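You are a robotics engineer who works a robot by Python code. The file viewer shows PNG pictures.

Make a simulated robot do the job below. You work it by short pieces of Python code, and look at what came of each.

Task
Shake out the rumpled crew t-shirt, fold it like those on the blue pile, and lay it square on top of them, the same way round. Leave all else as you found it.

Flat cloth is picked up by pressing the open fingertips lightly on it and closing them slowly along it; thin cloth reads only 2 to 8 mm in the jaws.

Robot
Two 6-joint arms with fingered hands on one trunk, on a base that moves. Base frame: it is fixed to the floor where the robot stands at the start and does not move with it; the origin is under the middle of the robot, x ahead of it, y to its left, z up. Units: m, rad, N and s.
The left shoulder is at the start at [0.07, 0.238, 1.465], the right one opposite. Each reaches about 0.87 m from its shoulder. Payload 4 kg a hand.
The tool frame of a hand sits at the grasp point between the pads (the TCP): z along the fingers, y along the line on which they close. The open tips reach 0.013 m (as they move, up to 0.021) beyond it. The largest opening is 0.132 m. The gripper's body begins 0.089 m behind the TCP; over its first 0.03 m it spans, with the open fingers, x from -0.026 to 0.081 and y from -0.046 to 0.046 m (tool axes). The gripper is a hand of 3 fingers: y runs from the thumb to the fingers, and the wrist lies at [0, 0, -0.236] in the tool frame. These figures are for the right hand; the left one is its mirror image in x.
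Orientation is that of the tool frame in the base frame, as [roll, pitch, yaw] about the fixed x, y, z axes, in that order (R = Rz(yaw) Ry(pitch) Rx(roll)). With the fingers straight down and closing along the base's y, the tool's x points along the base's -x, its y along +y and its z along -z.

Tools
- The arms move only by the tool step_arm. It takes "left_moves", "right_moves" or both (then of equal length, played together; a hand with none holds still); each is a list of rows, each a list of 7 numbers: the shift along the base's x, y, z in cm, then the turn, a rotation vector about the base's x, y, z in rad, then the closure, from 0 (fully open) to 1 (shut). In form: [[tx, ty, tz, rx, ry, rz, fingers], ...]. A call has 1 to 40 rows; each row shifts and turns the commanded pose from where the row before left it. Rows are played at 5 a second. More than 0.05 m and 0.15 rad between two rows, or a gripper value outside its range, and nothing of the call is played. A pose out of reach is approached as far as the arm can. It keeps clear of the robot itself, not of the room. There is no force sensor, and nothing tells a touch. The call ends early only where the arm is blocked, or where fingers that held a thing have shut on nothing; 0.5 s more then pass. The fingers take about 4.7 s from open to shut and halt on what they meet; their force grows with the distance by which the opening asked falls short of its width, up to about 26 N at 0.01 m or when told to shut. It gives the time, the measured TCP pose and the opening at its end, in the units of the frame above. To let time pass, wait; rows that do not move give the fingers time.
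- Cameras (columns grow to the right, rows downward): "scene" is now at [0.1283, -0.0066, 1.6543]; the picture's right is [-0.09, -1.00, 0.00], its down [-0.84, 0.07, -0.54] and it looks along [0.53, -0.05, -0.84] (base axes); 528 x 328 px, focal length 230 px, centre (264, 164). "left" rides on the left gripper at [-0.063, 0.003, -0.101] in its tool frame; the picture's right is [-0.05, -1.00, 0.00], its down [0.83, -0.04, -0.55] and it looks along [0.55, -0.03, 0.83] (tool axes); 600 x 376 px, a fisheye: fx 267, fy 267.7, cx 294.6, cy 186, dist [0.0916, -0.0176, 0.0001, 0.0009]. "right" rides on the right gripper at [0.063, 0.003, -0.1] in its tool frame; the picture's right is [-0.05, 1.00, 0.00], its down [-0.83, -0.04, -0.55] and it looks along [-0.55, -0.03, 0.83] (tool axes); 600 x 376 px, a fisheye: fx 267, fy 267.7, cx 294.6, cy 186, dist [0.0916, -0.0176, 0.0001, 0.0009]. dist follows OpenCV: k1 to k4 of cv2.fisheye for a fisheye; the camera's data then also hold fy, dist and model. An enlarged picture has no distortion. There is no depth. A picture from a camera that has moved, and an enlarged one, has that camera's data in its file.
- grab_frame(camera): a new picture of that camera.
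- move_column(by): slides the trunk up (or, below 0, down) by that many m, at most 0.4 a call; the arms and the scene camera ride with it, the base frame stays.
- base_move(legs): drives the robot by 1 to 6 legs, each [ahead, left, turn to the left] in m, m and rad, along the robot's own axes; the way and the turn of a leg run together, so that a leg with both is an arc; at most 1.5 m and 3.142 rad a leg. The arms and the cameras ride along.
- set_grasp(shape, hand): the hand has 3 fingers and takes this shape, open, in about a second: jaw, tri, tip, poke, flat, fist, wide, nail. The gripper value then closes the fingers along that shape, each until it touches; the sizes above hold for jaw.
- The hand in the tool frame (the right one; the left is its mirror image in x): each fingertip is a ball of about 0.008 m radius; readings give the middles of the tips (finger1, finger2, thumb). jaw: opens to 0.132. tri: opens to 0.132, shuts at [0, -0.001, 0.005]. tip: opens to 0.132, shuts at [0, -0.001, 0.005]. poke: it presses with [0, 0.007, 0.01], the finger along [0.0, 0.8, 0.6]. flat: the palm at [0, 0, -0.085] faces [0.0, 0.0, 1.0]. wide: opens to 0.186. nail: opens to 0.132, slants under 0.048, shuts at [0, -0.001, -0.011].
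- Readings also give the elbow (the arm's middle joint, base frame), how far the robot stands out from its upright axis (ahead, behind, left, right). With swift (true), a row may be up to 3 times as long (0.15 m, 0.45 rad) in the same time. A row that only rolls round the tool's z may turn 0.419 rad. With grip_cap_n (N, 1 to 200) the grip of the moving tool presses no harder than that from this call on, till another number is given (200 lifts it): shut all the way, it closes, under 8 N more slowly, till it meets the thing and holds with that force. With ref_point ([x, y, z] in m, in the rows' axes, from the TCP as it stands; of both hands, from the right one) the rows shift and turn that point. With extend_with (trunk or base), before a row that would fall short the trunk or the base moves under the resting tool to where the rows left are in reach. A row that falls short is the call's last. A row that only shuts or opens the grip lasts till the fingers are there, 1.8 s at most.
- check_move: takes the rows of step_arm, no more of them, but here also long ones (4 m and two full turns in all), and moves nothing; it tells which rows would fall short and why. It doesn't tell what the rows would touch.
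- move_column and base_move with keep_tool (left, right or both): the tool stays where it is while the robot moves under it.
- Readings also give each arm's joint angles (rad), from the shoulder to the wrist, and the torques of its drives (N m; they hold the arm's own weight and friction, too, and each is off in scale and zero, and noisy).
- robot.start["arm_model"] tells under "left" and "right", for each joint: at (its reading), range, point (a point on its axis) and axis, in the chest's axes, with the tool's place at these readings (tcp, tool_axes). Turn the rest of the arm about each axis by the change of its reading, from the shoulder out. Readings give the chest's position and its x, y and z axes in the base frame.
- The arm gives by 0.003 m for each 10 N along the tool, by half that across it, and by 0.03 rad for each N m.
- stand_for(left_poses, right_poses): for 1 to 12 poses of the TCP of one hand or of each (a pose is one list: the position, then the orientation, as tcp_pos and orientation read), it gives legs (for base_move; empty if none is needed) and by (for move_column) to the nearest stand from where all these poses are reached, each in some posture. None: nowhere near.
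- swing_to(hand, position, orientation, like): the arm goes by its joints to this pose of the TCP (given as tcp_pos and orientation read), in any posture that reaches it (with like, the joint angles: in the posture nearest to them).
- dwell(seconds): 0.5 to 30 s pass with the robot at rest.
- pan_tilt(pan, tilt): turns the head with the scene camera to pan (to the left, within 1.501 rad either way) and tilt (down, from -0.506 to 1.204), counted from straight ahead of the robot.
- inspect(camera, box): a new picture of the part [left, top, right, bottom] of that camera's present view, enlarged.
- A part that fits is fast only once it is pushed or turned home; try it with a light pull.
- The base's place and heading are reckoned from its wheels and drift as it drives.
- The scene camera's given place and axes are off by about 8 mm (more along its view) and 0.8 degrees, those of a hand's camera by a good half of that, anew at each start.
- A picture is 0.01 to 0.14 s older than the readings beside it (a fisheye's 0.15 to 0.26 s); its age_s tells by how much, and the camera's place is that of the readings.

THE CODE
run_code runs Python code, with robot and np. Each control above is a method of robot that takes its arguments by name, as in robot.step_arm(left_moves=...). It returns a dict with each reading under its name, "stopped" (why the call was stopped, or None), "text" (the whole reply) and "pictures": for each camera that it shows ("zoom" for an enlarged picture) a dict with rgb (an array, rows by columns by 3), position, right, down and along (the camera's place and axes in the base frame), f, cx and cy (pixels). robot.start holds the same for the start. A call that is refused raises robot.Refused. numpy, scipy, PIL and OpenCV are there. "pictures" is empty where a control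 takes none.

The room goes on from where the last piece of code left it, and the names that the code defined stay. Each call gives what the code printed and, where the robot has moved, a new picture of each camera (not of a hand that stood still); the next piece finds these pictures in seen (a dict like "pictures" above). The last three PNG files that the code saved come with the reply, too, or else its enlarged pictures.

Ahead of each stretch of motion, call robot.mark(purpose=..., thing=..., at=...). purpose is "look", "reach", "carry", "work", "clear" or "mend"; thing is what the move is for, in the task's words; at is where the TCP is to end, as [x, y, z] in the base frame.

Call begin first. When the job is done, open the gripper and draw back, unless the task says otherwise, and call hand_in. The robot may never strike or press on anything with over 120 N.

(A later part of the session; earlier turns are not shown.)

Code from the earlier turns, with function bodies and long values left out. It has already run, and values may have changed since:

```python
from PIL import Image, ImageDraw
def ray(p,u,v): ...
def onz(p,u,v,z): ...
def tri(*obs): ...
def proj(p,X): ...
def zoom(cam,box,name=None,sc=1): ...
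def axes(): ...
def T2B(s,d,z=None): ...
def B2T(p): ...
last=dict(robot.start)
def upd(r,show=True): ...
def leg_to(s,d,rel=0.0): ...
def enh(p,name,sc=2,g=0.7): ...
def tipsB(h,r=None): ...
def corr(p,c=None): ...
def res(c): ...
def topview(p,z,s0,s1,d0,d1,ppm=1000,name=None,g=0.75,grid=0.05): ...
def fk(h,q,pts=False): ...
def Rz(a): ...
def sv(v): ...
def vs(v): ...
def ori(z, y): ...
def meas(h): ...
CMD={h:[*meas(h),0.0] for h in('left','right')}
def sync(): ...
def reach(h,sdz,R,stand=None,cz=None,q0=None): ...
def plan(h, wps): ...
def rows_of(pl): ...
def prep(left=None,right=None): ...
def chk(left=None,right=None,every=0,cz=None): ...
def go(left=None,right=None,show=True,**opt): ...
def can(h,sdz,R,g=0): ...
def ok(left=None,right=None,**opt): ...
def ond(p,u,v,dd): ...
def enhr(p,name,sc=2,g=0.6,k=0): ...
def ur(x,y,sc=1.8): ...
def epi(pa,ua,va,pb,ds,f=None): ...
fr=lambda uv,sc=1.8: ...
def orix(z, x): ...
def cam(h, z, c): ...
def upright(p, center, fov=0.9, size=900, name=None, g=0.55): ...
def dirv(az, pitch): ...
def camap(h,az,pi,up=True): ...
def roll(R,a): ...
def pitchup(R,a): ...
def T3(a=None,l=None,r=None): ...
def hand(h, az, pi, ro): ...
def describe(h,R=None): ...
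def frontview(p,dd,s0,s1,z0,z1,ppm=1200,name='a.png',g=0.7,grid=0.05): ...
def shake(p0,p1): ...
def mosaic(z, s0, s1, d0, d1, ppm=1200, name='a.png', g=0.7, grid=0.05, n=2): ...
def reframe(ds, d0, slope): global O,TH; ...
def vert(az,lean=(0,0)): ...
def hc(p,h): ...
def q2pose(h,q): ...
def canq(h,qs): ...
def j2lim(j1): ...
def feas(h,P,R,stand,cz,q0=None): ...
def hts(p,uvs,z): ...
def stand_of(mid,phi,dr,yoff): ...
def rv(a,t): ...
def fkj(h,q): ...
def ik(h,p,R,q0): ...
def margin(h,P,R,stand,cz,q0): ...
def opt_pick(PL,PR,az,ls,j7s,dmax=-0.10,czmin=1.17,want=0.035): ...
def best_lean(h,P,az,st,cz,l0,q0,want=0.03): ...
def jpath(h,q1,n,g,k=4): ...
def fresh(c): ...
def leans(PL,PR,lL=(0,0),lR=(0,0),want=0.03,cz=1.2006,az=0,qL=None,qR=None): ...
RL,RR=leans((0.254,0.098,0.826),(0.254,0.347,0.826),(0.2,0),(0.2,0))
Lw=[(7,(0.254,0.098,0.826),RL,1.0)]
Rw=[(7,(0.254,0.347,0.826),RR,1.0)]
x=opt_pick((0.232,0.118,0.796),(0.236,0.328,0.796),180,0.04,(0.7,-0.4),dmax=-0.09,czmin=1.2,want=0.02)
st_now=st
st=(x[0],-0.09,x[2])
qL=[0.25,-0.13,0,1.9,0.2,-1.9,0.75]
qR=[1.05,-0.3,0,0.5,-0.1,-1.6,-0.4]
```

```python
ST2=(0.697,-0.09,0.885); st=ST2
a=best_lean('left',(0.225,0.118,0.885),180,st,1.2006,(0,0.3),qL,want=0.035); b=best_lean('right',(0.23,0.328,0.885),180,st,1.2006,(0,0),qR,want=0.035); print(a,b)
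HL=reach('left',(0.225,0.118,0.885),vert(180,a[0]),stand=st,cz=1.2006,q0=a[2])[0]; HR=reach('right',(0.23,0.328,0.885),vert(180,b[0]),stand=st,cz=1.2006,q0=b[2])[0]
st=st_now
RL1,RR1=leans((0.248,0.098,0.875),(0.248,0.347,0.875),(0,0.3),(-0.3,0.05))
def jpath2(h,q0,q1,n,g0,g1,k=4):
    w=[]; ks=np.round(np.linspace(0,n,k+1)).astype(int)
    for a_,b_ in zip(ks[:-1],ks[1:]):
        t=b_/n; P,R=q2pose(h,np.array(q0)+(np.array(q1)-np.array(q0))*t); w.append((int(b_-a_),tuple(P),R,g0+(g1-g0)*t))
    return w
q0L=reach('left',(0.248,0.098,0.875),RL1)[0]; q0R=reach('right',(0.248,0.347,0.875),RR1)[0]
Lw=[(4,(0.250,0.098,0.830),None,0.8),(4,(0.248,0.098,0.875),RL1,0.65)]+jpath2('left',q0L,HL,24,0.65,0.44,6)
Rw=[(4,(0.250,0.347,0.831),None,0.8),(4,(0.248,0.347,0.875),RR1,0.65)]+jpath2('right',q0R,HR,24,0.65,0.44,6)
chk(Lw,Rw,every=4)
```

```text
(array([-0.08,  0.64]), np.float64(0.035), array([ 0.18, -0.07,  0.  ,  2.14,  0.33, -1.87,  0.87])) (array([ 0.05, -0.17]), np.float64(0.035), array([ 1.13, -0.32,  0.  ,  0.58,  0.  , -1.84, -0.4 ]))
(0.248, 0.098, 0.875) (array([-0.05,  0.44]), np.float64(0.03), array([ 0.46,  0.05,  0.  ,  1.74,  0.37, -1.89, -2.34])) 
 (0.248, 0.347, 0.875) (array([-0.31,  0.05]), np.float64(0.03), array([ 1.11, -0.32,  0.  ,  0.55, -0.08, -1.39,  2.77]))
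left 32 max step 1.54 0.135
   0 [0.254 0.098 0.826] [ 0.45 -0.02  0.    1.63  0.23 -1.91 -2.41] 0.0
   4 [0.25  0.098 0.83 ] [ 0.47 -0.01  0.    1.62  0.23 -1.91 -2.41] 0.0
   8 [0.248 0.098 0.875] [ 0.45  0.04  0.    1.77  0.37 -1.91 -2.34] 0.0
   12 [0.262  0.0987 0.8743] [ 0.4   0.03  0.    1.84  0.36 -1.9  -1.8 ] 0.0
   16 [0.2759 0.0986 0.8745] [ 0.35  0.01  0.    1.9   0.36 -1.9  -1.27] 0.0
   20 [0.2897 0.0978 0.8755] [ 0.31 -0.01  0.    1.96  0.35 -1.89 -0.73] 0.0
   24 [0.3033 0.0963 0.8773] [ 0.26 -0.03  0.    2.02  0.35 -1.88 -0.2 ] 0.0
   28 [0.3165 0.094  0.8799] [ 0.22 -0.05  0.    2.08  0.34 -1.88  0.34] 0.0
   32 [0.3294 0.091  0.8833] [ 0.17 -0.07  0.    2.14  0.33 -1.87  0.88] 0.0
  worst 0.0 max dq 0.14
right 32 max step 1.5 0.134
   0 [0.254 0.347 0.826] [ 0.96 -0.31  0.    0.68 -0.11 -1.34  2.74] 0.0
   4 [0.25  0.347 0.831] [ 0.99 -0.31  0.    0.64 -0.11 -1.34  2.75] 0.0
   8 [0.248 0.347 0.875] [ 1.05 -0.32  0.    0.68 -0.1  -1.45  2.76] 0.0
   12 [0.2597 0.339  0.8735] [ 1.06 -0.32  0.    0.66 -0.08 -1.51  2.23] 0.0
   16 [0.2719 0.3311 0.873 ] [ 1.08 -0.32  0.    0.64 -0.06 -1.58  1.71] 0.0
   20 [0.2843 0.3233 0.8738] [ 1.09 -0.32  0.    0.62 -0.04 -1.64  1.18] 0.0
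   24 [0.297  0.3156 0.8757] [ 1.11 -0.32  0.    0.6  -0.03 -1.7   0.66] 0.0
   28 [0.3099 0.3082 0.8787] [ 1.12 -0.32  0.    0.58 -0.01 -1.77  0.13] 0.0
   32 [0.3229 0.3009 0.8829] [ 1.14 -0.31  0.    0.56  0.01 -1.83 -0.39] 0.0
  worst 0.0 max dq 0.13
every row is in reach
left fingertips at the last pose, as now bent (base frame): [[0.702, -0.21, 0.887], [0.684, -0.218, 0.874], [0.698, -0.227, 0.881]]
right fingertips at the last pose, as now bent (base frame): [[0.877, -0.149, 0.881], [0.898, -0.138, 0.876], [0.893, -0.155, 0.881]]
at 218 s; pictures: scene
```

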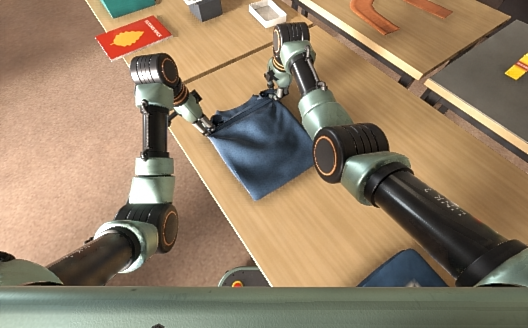

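```python
robot.mark(purpose='clear',thing='hem of the crew t-shirt',at=list(T2B(0.248,0.098,0.875)))
r=go(Lw[:2],Rw[:2])
mosaic(0.79,-0.03,0.67,-0.03,0.47,1700,'a.png',n=3)
enh(fresh('left'),'l.png'); enh(fresh('right'),'r.png',2,0.55)
```

```text
t 219.7 stopped None
left sdz [0.2476 0.098  0.8748] gap 0.0455 q [0.445, 0.045, 0.0, 1.782, 0.368, -1.918, -2.339]
right sdz [0.248  0.347  0.8753] gap 0.0459 q [1.03, -0.326, 0.0, 0.719, -0.106, -1.468, 2.756]
robot sd [ 0.8198 -0.0922] rel head 0.94 chest z 1.2006
left err [-0.0004  0.     -0.0002] 0.007
right err [0.     0.     0.0003] 0.003
at 220 s; pictures: scene, right, left, a.png, l.png, r.png
```

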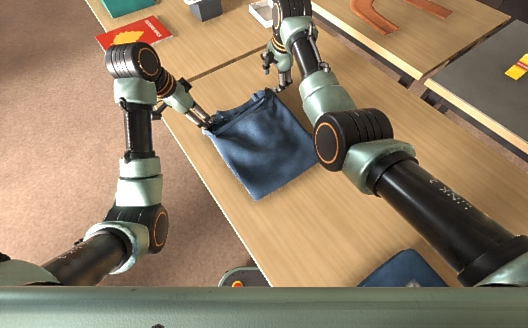

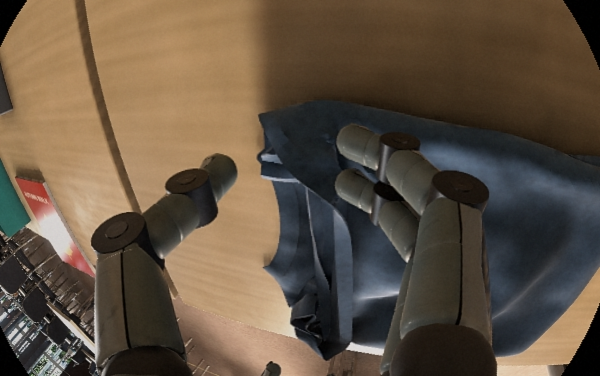

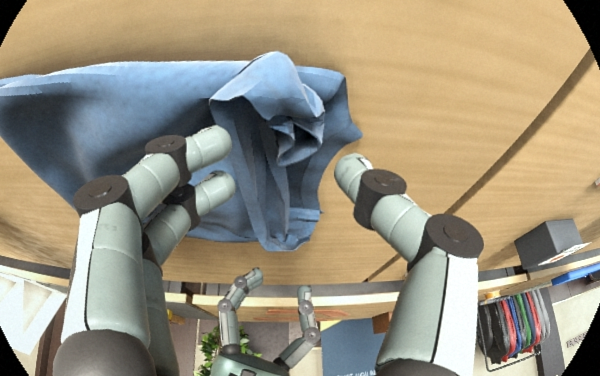

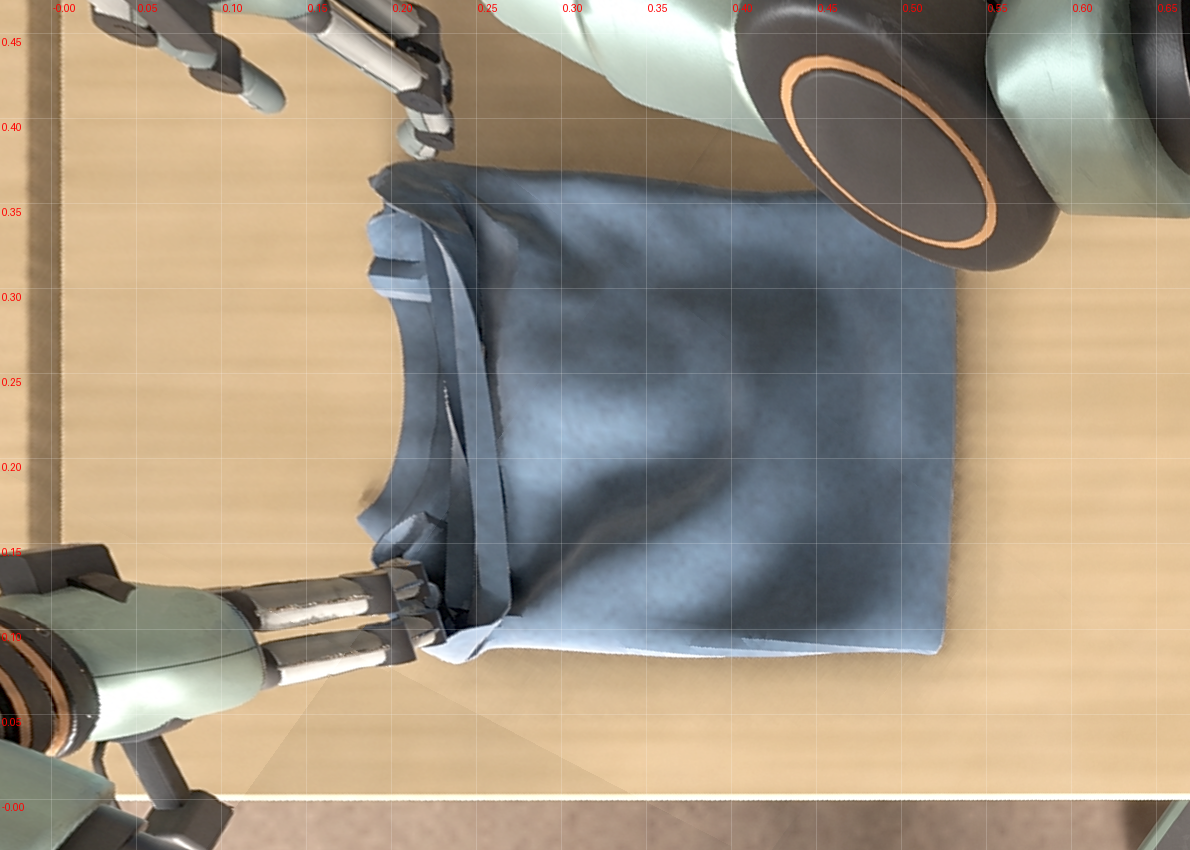

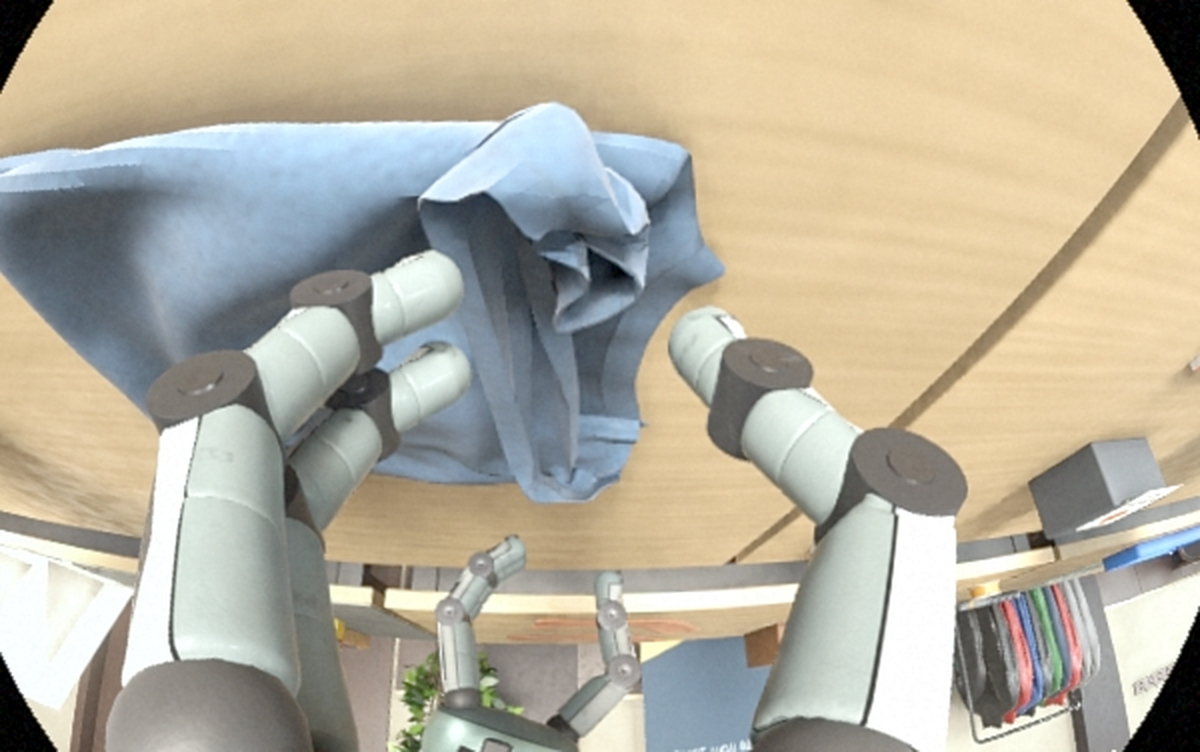

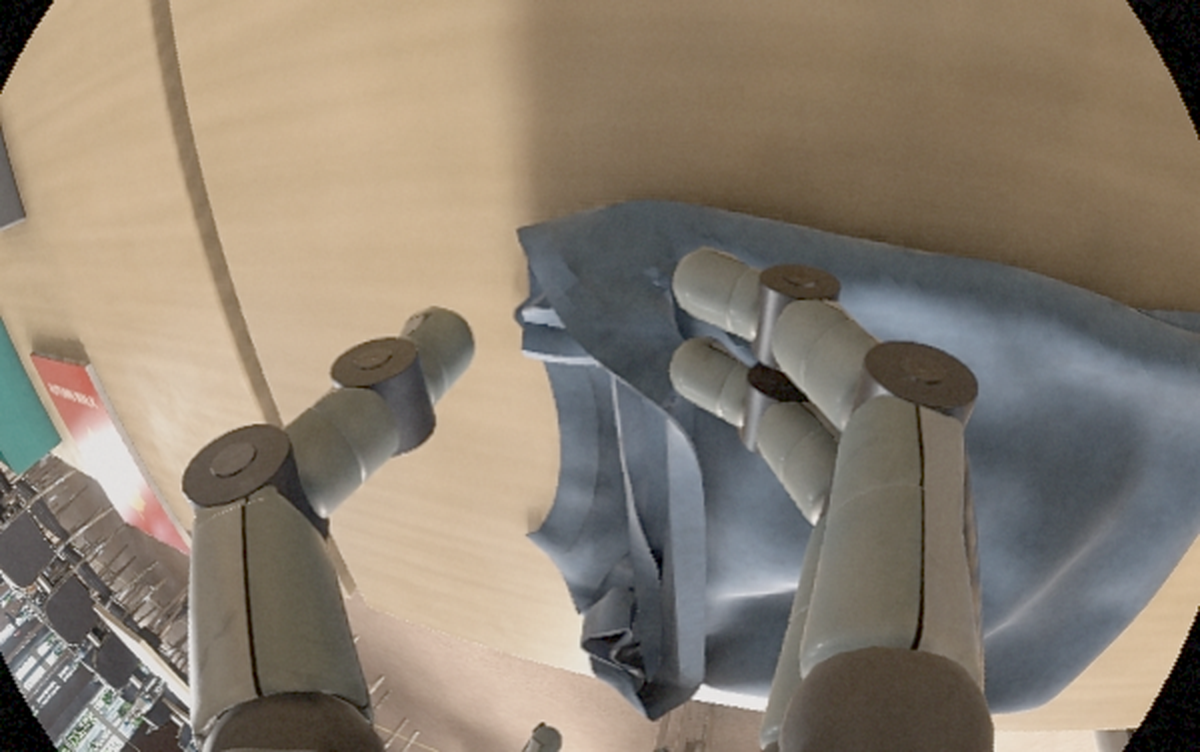

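```python
pl=hc(fresh('left'),'left'); pr=hc(fresh('right'),'right')
ps=corr(zoom('scene',[185,75,305,165])); enh(ps,'b.png',2,0.7)
pz=hc(zoom('left',[180,30,400,260]),'left'); enh(pz,'l.png',1.5,0.8)
print(ps['rgb'].shape,pz['rgb'].shape)
for h in CMD: print(h,[B2T(x) for x in tipsB(h)])
```

```text
(328, 528, 3) (600, 600, 3)
left [array([0.2777, 0.0883, 0.864 ]), array([0.2792, 0.1117, 0.8732]), array([0.2151, 0.0996, 0.8721])]
right [array([0.2766, 0.3599, 0.8619]), array([0.2756, 0.3356, 0.8606]), array([0.2157, 0.346 , 0.8808])]
at 220 s; pictures: b.png, l.png
```

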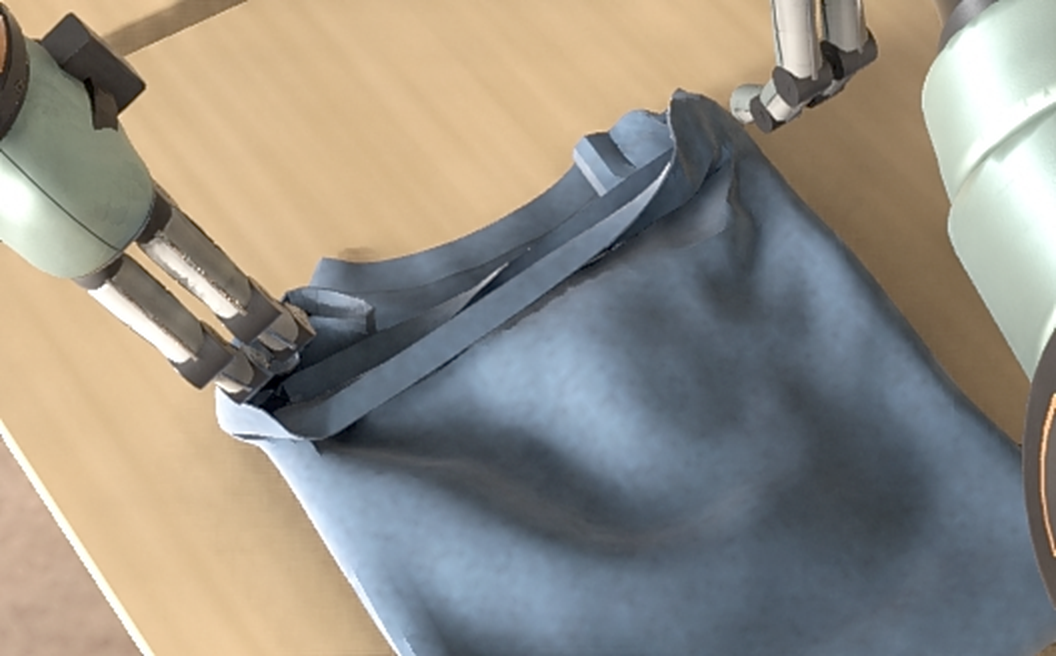

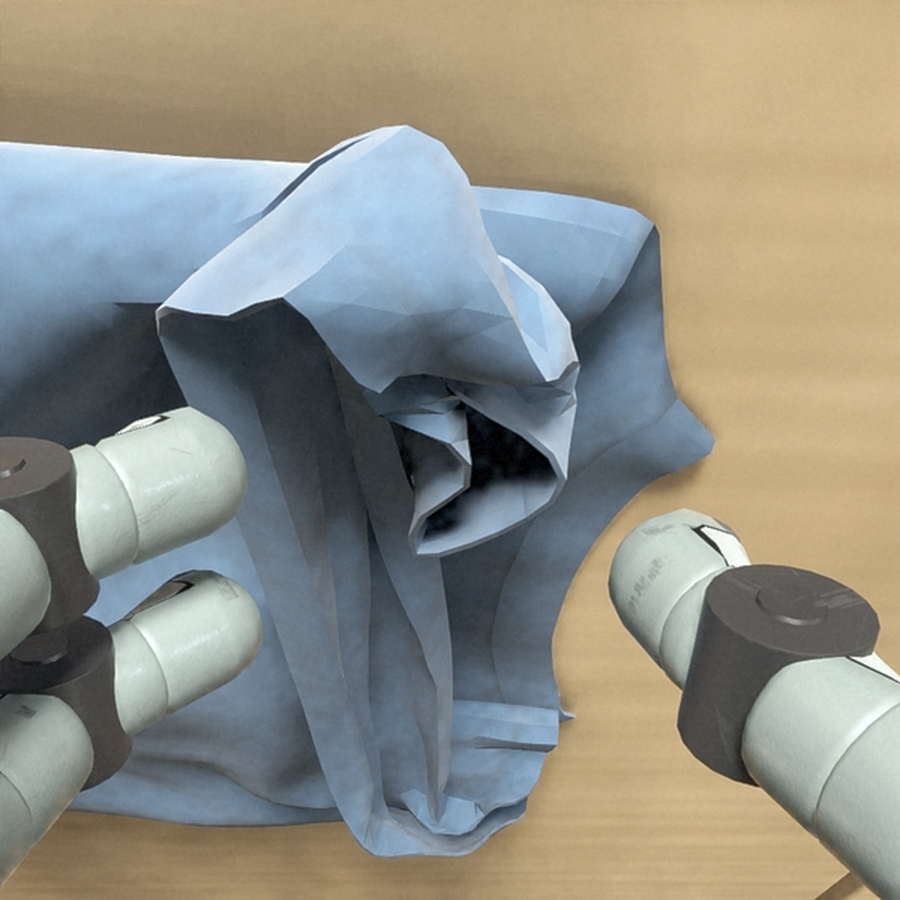

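```python
for nm,(a,b) in {'cuff corner':((320,438),(158,315)),'outer bulge':((220,425),(405,127)),'flap tip':((372,305),(415,553)),'collar tip':((323,260),(713,445)),'far flap':((575,150),(556,712))}.items():
    X,e=tri((ps,a[0]/2,a[1]/2),(pz,b[0]/1.5,b[1]/1.5)); print(nm,B2T(X),e)
print('shoulder near',B2T(onz(pz,657/1.5,228/1.5,0.795)))
```

```text
cuff corner [0.2905 0.1055 0.8182] [0.0005, 0.0005]
outer bulge [0.2512 0.0774 0.8074] [0.0004, 0.0004]
flap tip [0.2476 0.1578 0.8257] [0.0002, 0.0002]
collar tip [0.1741 0.1672 0.7822] [0.0007, 0.0007]
far flap [0.1934 0.2988 0.7904] [0.0007, 0.0007]
shoulder near [0.2059 0.1005 0.795 ]
at 220 s; pictures: none, as the robot has not moved
```

```python
st=(0.8197,-0.0921,0.94)
for P in((0.275,0.117,0.85),(0.275,0.117,0.818),(0.23,0.12,0.818),(0.175,0.12,0.818),(0.165,0.12,0.87)):
    print(P,best_lean('left',P,0,st,1.2006,(-0.2,0),last['left_joint angles'],want=0.025))
```

```text
(0.275, 0.117, 0.85) (array([-0.11,  0.28]), np.float64(0.025), array([ 0.43, -0.16,  0.  ,  1.73,  0.  , -1.91, -2.45]))
(0.275, 0.117, 0.818) (array([-0.05,  0.16]), np.float64(0.025), array([ 0.47, -0.17,  0.  ,  1.57, -0.06, -1.91, -2.46]))
(0.23, 0.12, 0.818) (array([-0.18,  0.01]), np.float64(0.025), array([ 0.58, -0.21,  0.  ,  1.38, -0.3 , -1.82, -2.5 ]))
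(0.175, 0.12, 0.818) (array([-0.2,  0. ]), np.float64(0.079), array([ 0.72, -0.12,  0.  ,  1.16, -0.22, -1.73, -2.49]))
(0.165, 0.12, 0.87) (array([-0.2,  0. ]), np.float64(0.047), array([ 0.8 , -0.11,  0.  ,  1.19, -0.21, -1.83, -2.51]))
at 220 s; pictures: none, as the robot has not moved
```

```python
Lw=[(4,(0.266,0.112,0.848),vert(0,(-0.08,0.32)),0.45),(3,(0.266,0.116,0.819),vert(0,(-0.08,0.2)),0.35),
    (4,(0.215,0.118,0.820),vert(0,(-0.13,0.12)),0.35),(4,(0.165,0.12,0.821),vert(0,(-0.15,0.1)),0.35),(3,(0.16,0.118,0.868),vert(0,(-0.15,0.2)),0.38)]
chk(Lw,None,every=3)
if ok(Lw):
    robot.mark(purpose='work',thing='crew t-shirt: smooth the curled hem corner',at=list(T2B(0.16,0.118,0.868)))
    r=go(Lw)
    mosaic(0.79,-0.03,0.67,-0.03,0.47,1700,'a.png',n=3)
    enh(fresh('left'),'l.png'); enh(fresh('right'),'r.png',2,0.55)
```

```text
left 18 max step 2.2 0.037
   0 [0.248 0.098 0.875] [ 0.45  0.04  0.    1.77  0.37 -1.91 -2.34] 0.0
   3 [0.2645 0.1096 0.8558] [ 0.42 -0.08  0.    1.76  0.16 -1.92 -2.4 ] 0.0
   6 [0.266  0.1151 0.8247] [ 0.43 -0.15  0.    1.66 -0.01 -1.88 -2.46] 0.0
   9 [0.2468 0.1171 0.8194] [ 0.49 -0.16  0.    1.55 -0.09 -1.86 -2.47] 0.0
   12 [0.2006 0.1186 0.8202] [ 0.61 -0.1   0.    1.37 -0.09 -1.8  -2.48] 0.0
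   15 [0.165 0.12  0.821] [ 0.71 -0.06  0.    1.21 -0.06 -1.73 -2.48] 0.0
   18 [0.16  0.118 0.868] [ 0.72 -0.01  0.    1.33  0.06 -1.81 -2.47] 0.0
  worst 0.0 max dq 0.07
every row is in reach
left fingertips at the last pose, as now bent (base frame): [[0.666, -0.086, 0.857], [0.688, -0.078, 0.86], [0.655, -0.023, 0.869]]
t 224.4 stopped None
left sdz [0.1599 0.1183 0.8677] gap 0.0814 q [0.712, -0.014, 0.0, 1.347, 0.058, -1.822, -2.468]
right sdz [0.2476 0.3477 0.8746] gap 0.0459 q [1.031, -0.325, 0.0, 0.714, -0.105, -1.466, 2.756]
robot sd [ 0.8197 -0.0921] rel head 0.94 chest z 1.2006
left err [-0.0001  0.0003 -0.0003] 0.003
at 224 s; pictures: scene, left, a.png, l.png, r.png
```

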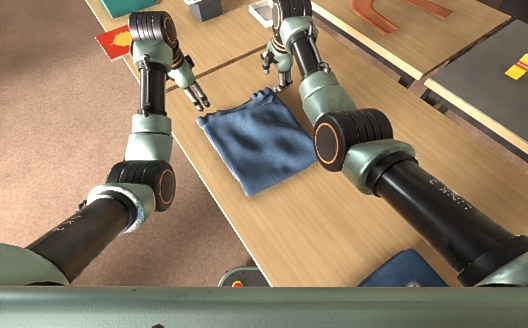

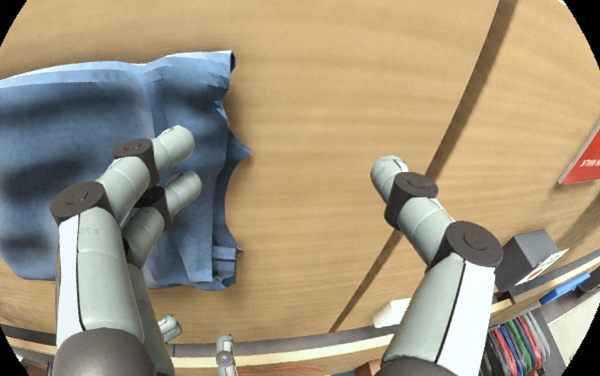

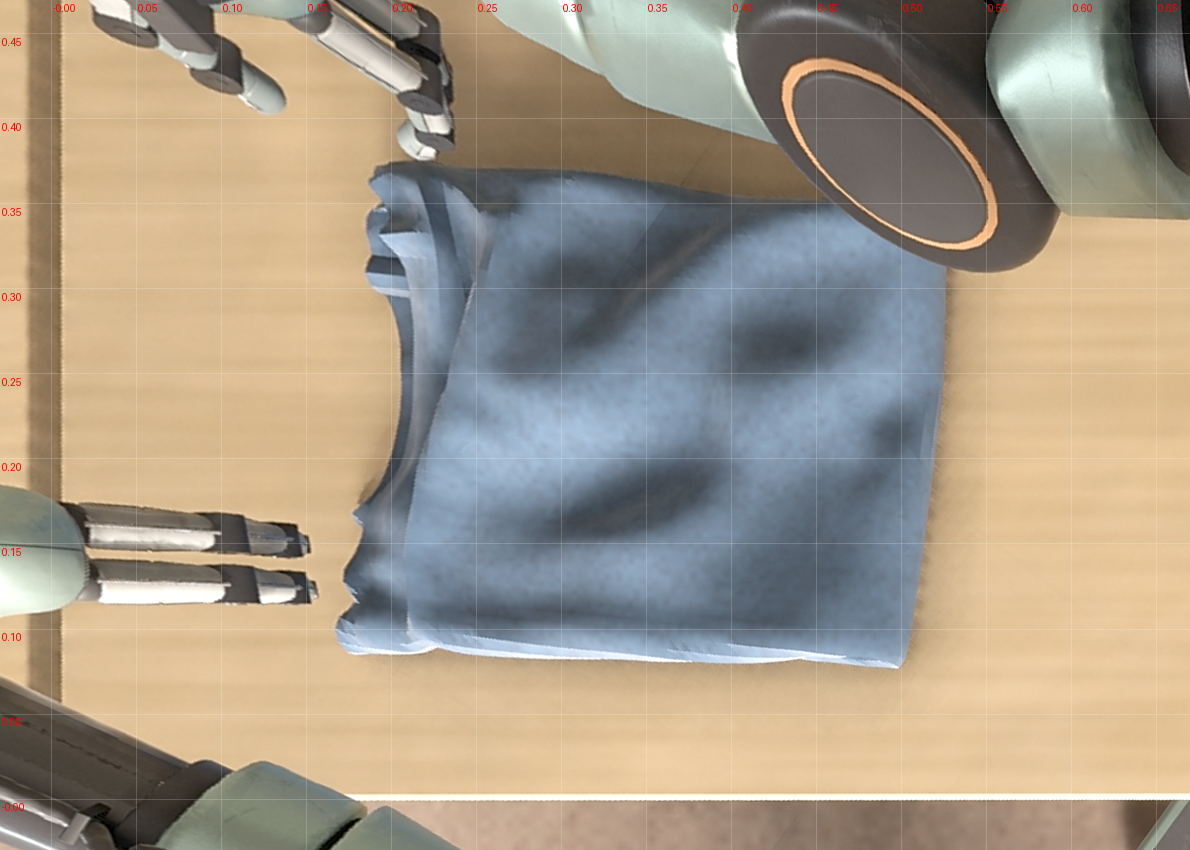

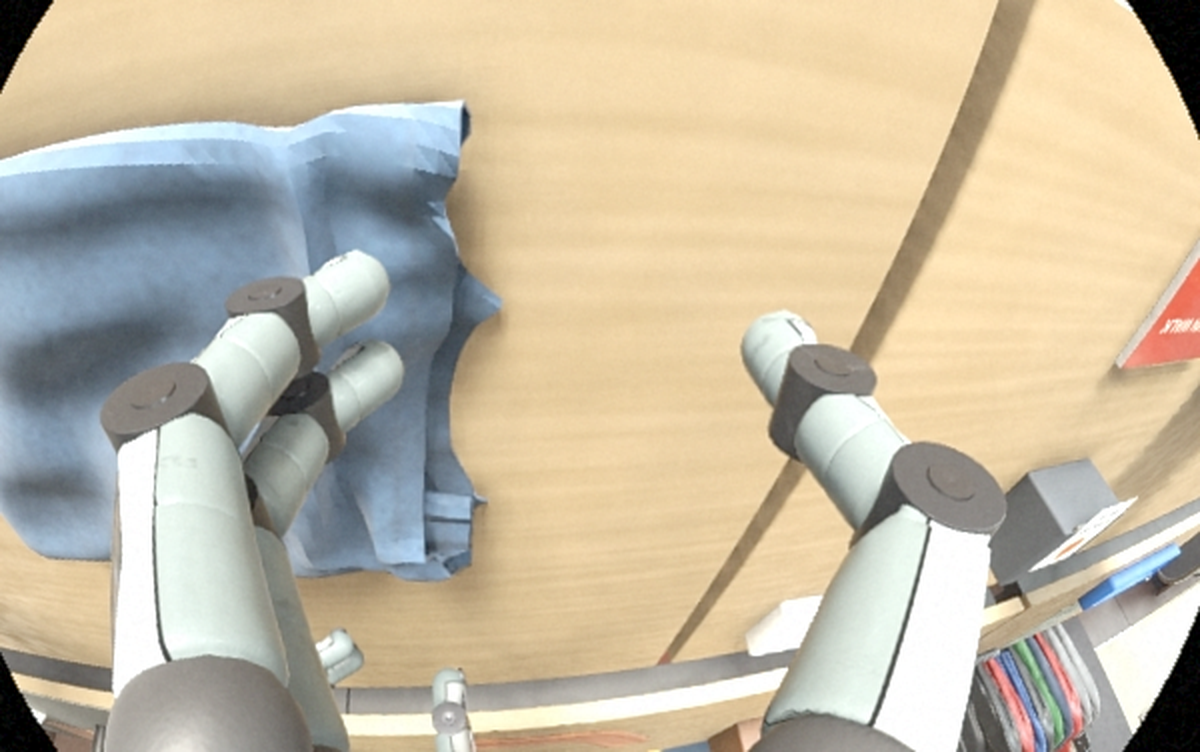

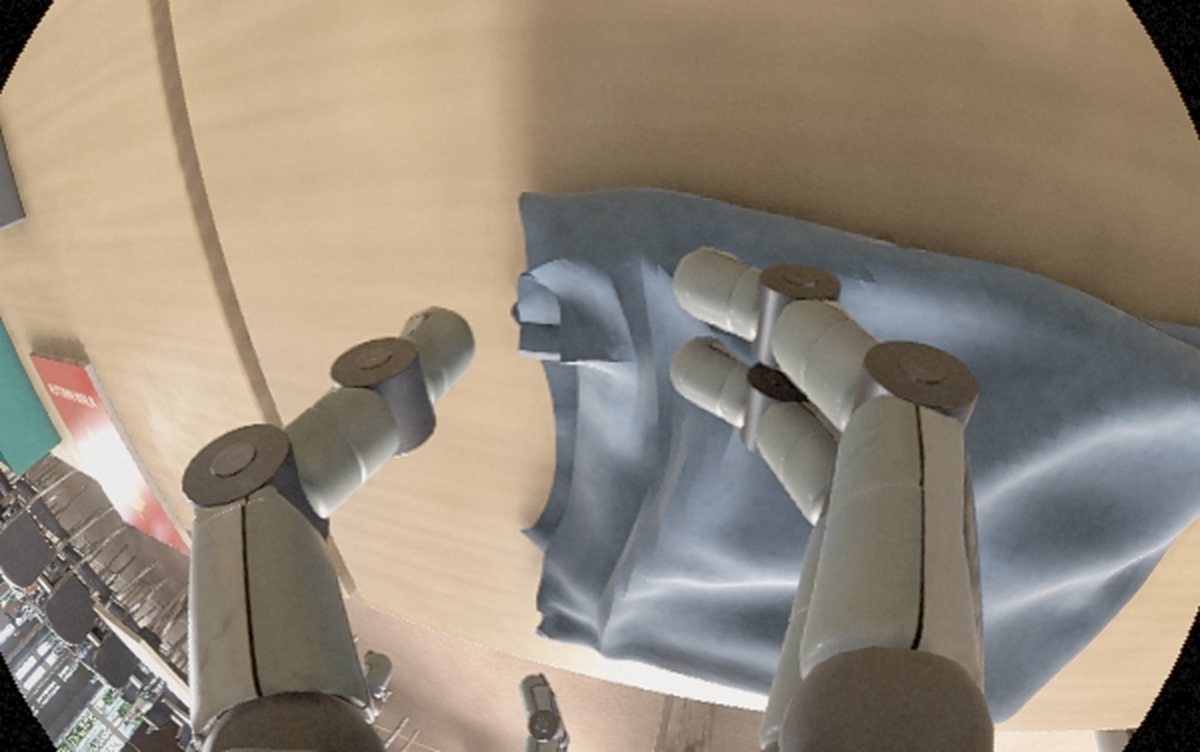

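```python
pl=hc(fresh('left'),'left'); pr=hc(fresh('right'),'right')
topview(pl,0.795,0.12,0.40,0.04,0.42,2000,'l.png',grid=0.02)
topview(pr,0.795,0.12,0.40,0.04,0.42,2000,'r.png',0.55,grid=0.02)
im=Image.new('RGB',(1130,760)); im.paste(Image.open('l.png'),(0,0)); im.paste(Image.open('r.png'),(568,0)); im.save('a.png')
pz=hc(zoom('left',[110,30,330,300]),'left'); enh(pz,'l.png',1.6,0.8)
pz2=hc(zoom('right',[220,70,440,340]),'right'); enh(pz2,'r.png',1.6,0.55)
```

```text
at 224 s; pictures: a.png, l.png, r.png
```

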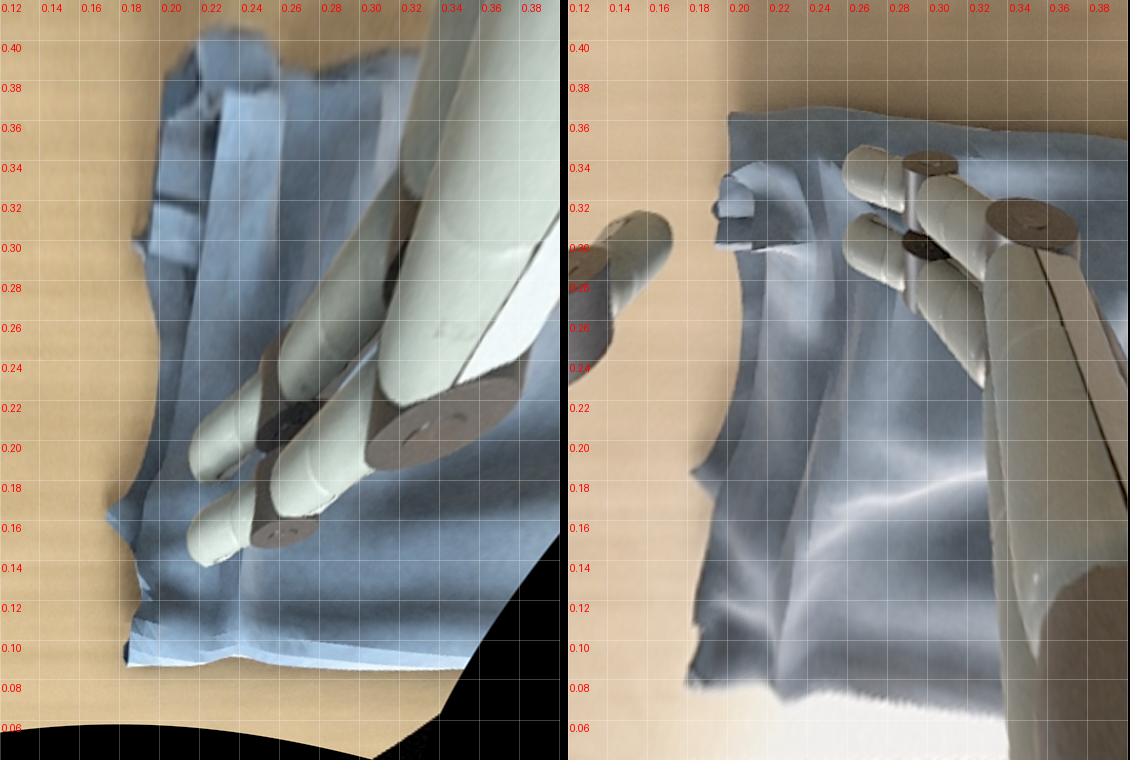

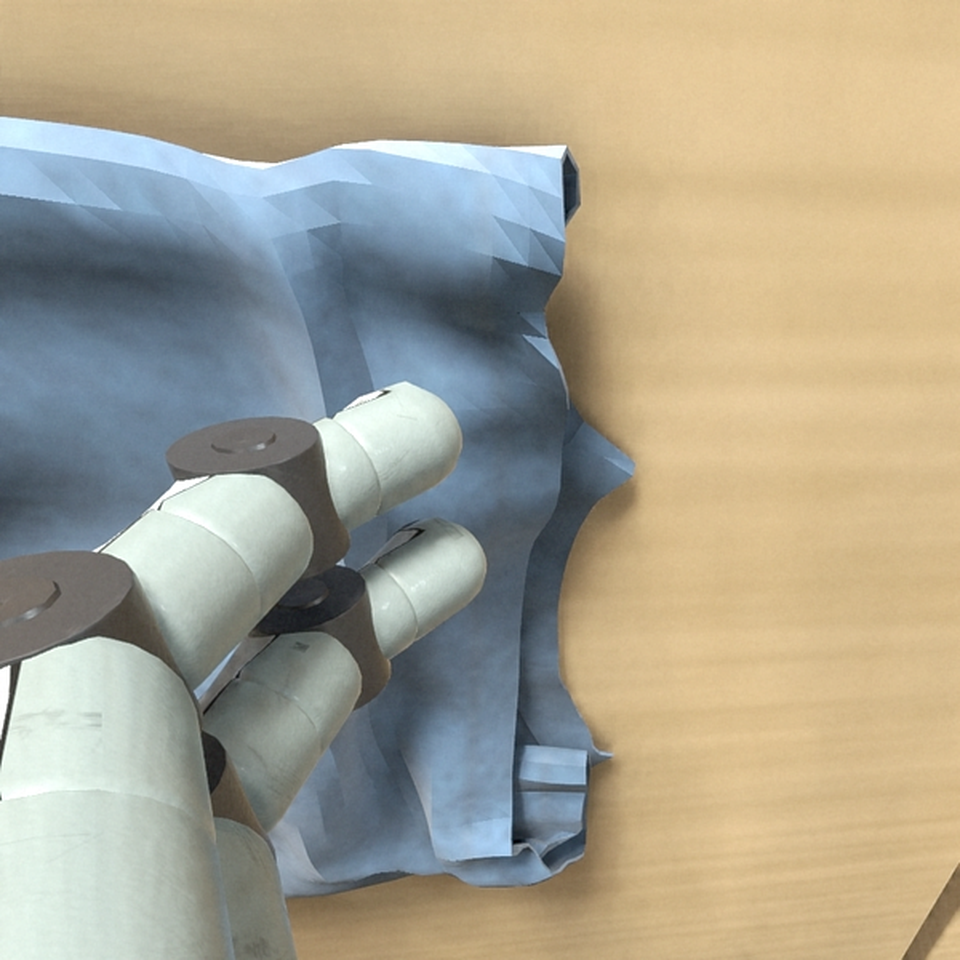

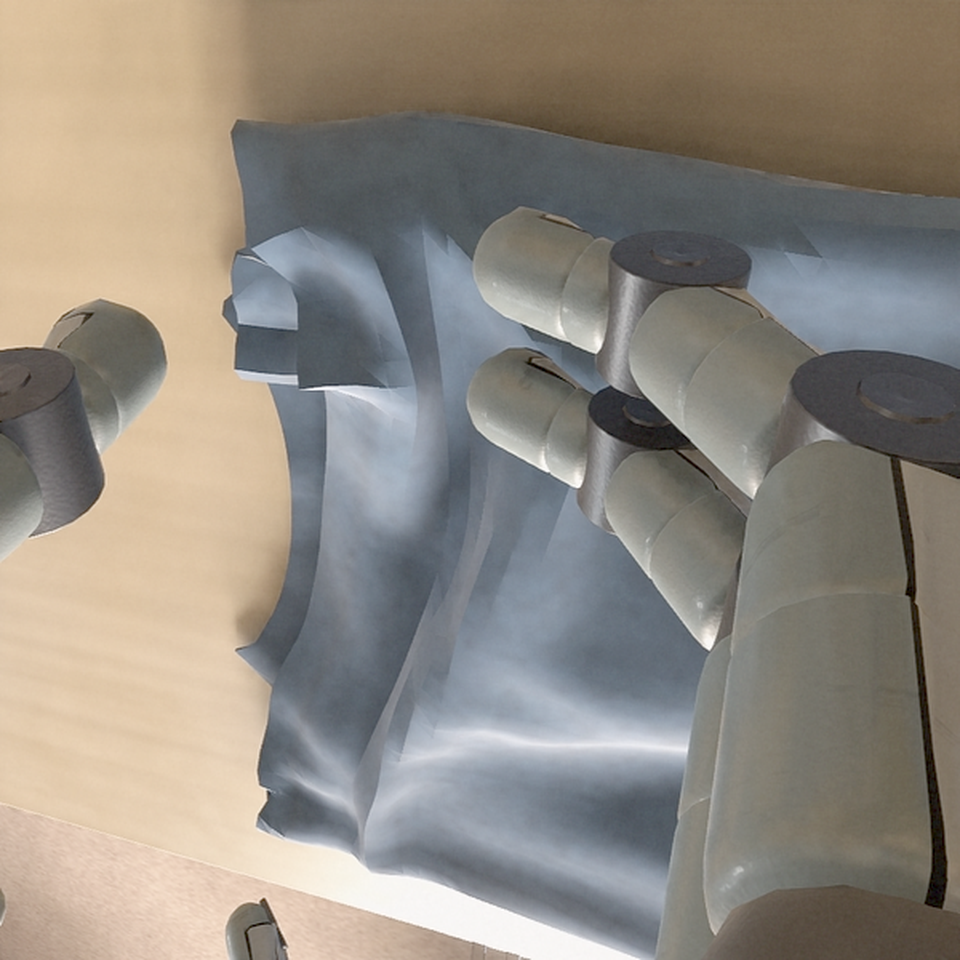

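```python
Lw=jpath('left',HL,24,0.38,6); Rw=jpath('right',HR,24,0.38,6)
chk(Lw,Rw,every=4)
if ok(Lw,Rw):
    robot.mark(purpose='reach',thing='open end of the folded crew t-shirt',at=list(T2B(0.225,0.118,0.885)))
    r=go(Lw,Rw)
    if not r['stopped']:
        r=robot.base_move(legs=[leg_to(ST2[0]-0.002,ST2[1]-0.001,ST2[2])]); upd(r); sync()
    mosaic(0.785,-0.03,0.67,-0.03,0.47,1700,'a.png',n=3)
    enh(fresh('left'),'l.png'); enh(fresh('right'),'r.png',2,0.55)
```

```text
left 24 max step 0.86 0.136
   0 [0.16  0.118 0.868] [ 0.72 -0.01  0.    1.33  0.06 -1.81 -2.47] 0.0
   4 [0.1847 0.1188 0.8639] [ 0.63 -0.02  0.    1.47  0.1  -1.82 -1.91] 0.0
   8 [0.2112 0.1175 0.8624] [ 0.54 -0.03  0.    1.6   0.15 -1.83 -1.35] 0.0
   12 [0.2391 0.1139 0.8636] [ 0.45 -0.04  0.    1.74  0.2  -1.84 -0.8 ] 0.0
   16 [0.2682 0.1083 0.8674] [ 0.35 -0.05  0.    1.87  0.24 -1.85 -0.24] 0.0
   20 [0.2983 0.1006 0.874 ] [ 0.26 -0.06  0.    2.01  0.29 -1.86  0.32] 0.0
   24 [0.3292 0.091  0.8832] [ 0.17 -0.07  0.    2.14  0.33 -1.87  0.88] 0.0
  worst 0.0 max dq 0.14
right 24 max step 0.39 0.134
   0 [0.248 0.347 0.875] [ 1.05 -0.32  0.    0.68 -0.1  -1.45  2.76] 0.0
   4 [0.2596 0.339  0.8734] [ 1.06 -0.32  0.    0.67 -0.08 -1.51  2.23] 0.0
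   8 [0.2716 0.3311 0.8729] [ 1.07 -0.32  0.    0.64 -0.06 -1.58  1.71] 0.0
   12 [0.284  0.3233 0.8736] [ 1.09 -0.32  0.    0.62 -0.05 -1.64  1.18] 0.0
   16 [0.2967 0.3156 0.8755] [ 1.11 -0.32  0.    0.6  -0.03 -1.7   0.66] 0.0
   20 [0.3096 0.3082 0.8786] [ 1.12 -0.32  0.    0.58 -0.01 -1.77  0.13] 0.0
   24 [0.3227 0.301  0.8828] [ 1.14 -0.31  0.    0.56  0.01 -1.83 -0.39] 0.0
  worst 0.0 max dq 0.13
every row is in reach
left fingertips at the last pose, as now bent (base frame): [[0.687, -0.174, 0.888], [0.668, -0.181, 0.876], [0.717, -0.267, 0.877]]
right fingertips at the last pose, as now bent (base frame): [[0.867, -0.125, 0.879], [0.889, -0.116, 0.875], [0.903, -0.179, 0.881]]
t 229.7 stopped None
left sdz [0.3292 0.091  0.8833] gap 0.0814 q [0.168, -0.065, 0.0, 2.152, 0.337, -1.871, 0.88]
right sdz [0.3224 0.3015 0.8823] gap 0.0803 q [1.124, -0.316, 0.0, 0.588, 0.005, -1.843, -0.396]
robot sd [ 0.8198 -0.0922] rel head 0.94 chest z 1.2006
left err [ 0.     -0.      0.0001] 0.004
right err [-0.0003  0.0005 -0.0005] 0.003
t 231.6 stopped None
left sdz [0.2145 0.1184 0.8834] gap 0.0814 q [0.169, -0.063, 0.0, 2.15, 0.337, -1.871, 0.876]
right sdz [0.2203 0.329  0.8826] gap 0.0803 q [1.121, -0.316, 0.0, 0.595, 0.003, -1.847, -0.393]
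robot sd [ 0.6935 -0.0884] rel head 0.882 chest z 1.2006
at 232 s; pictures: scene, right, left, a.png, l.png, r.png
```

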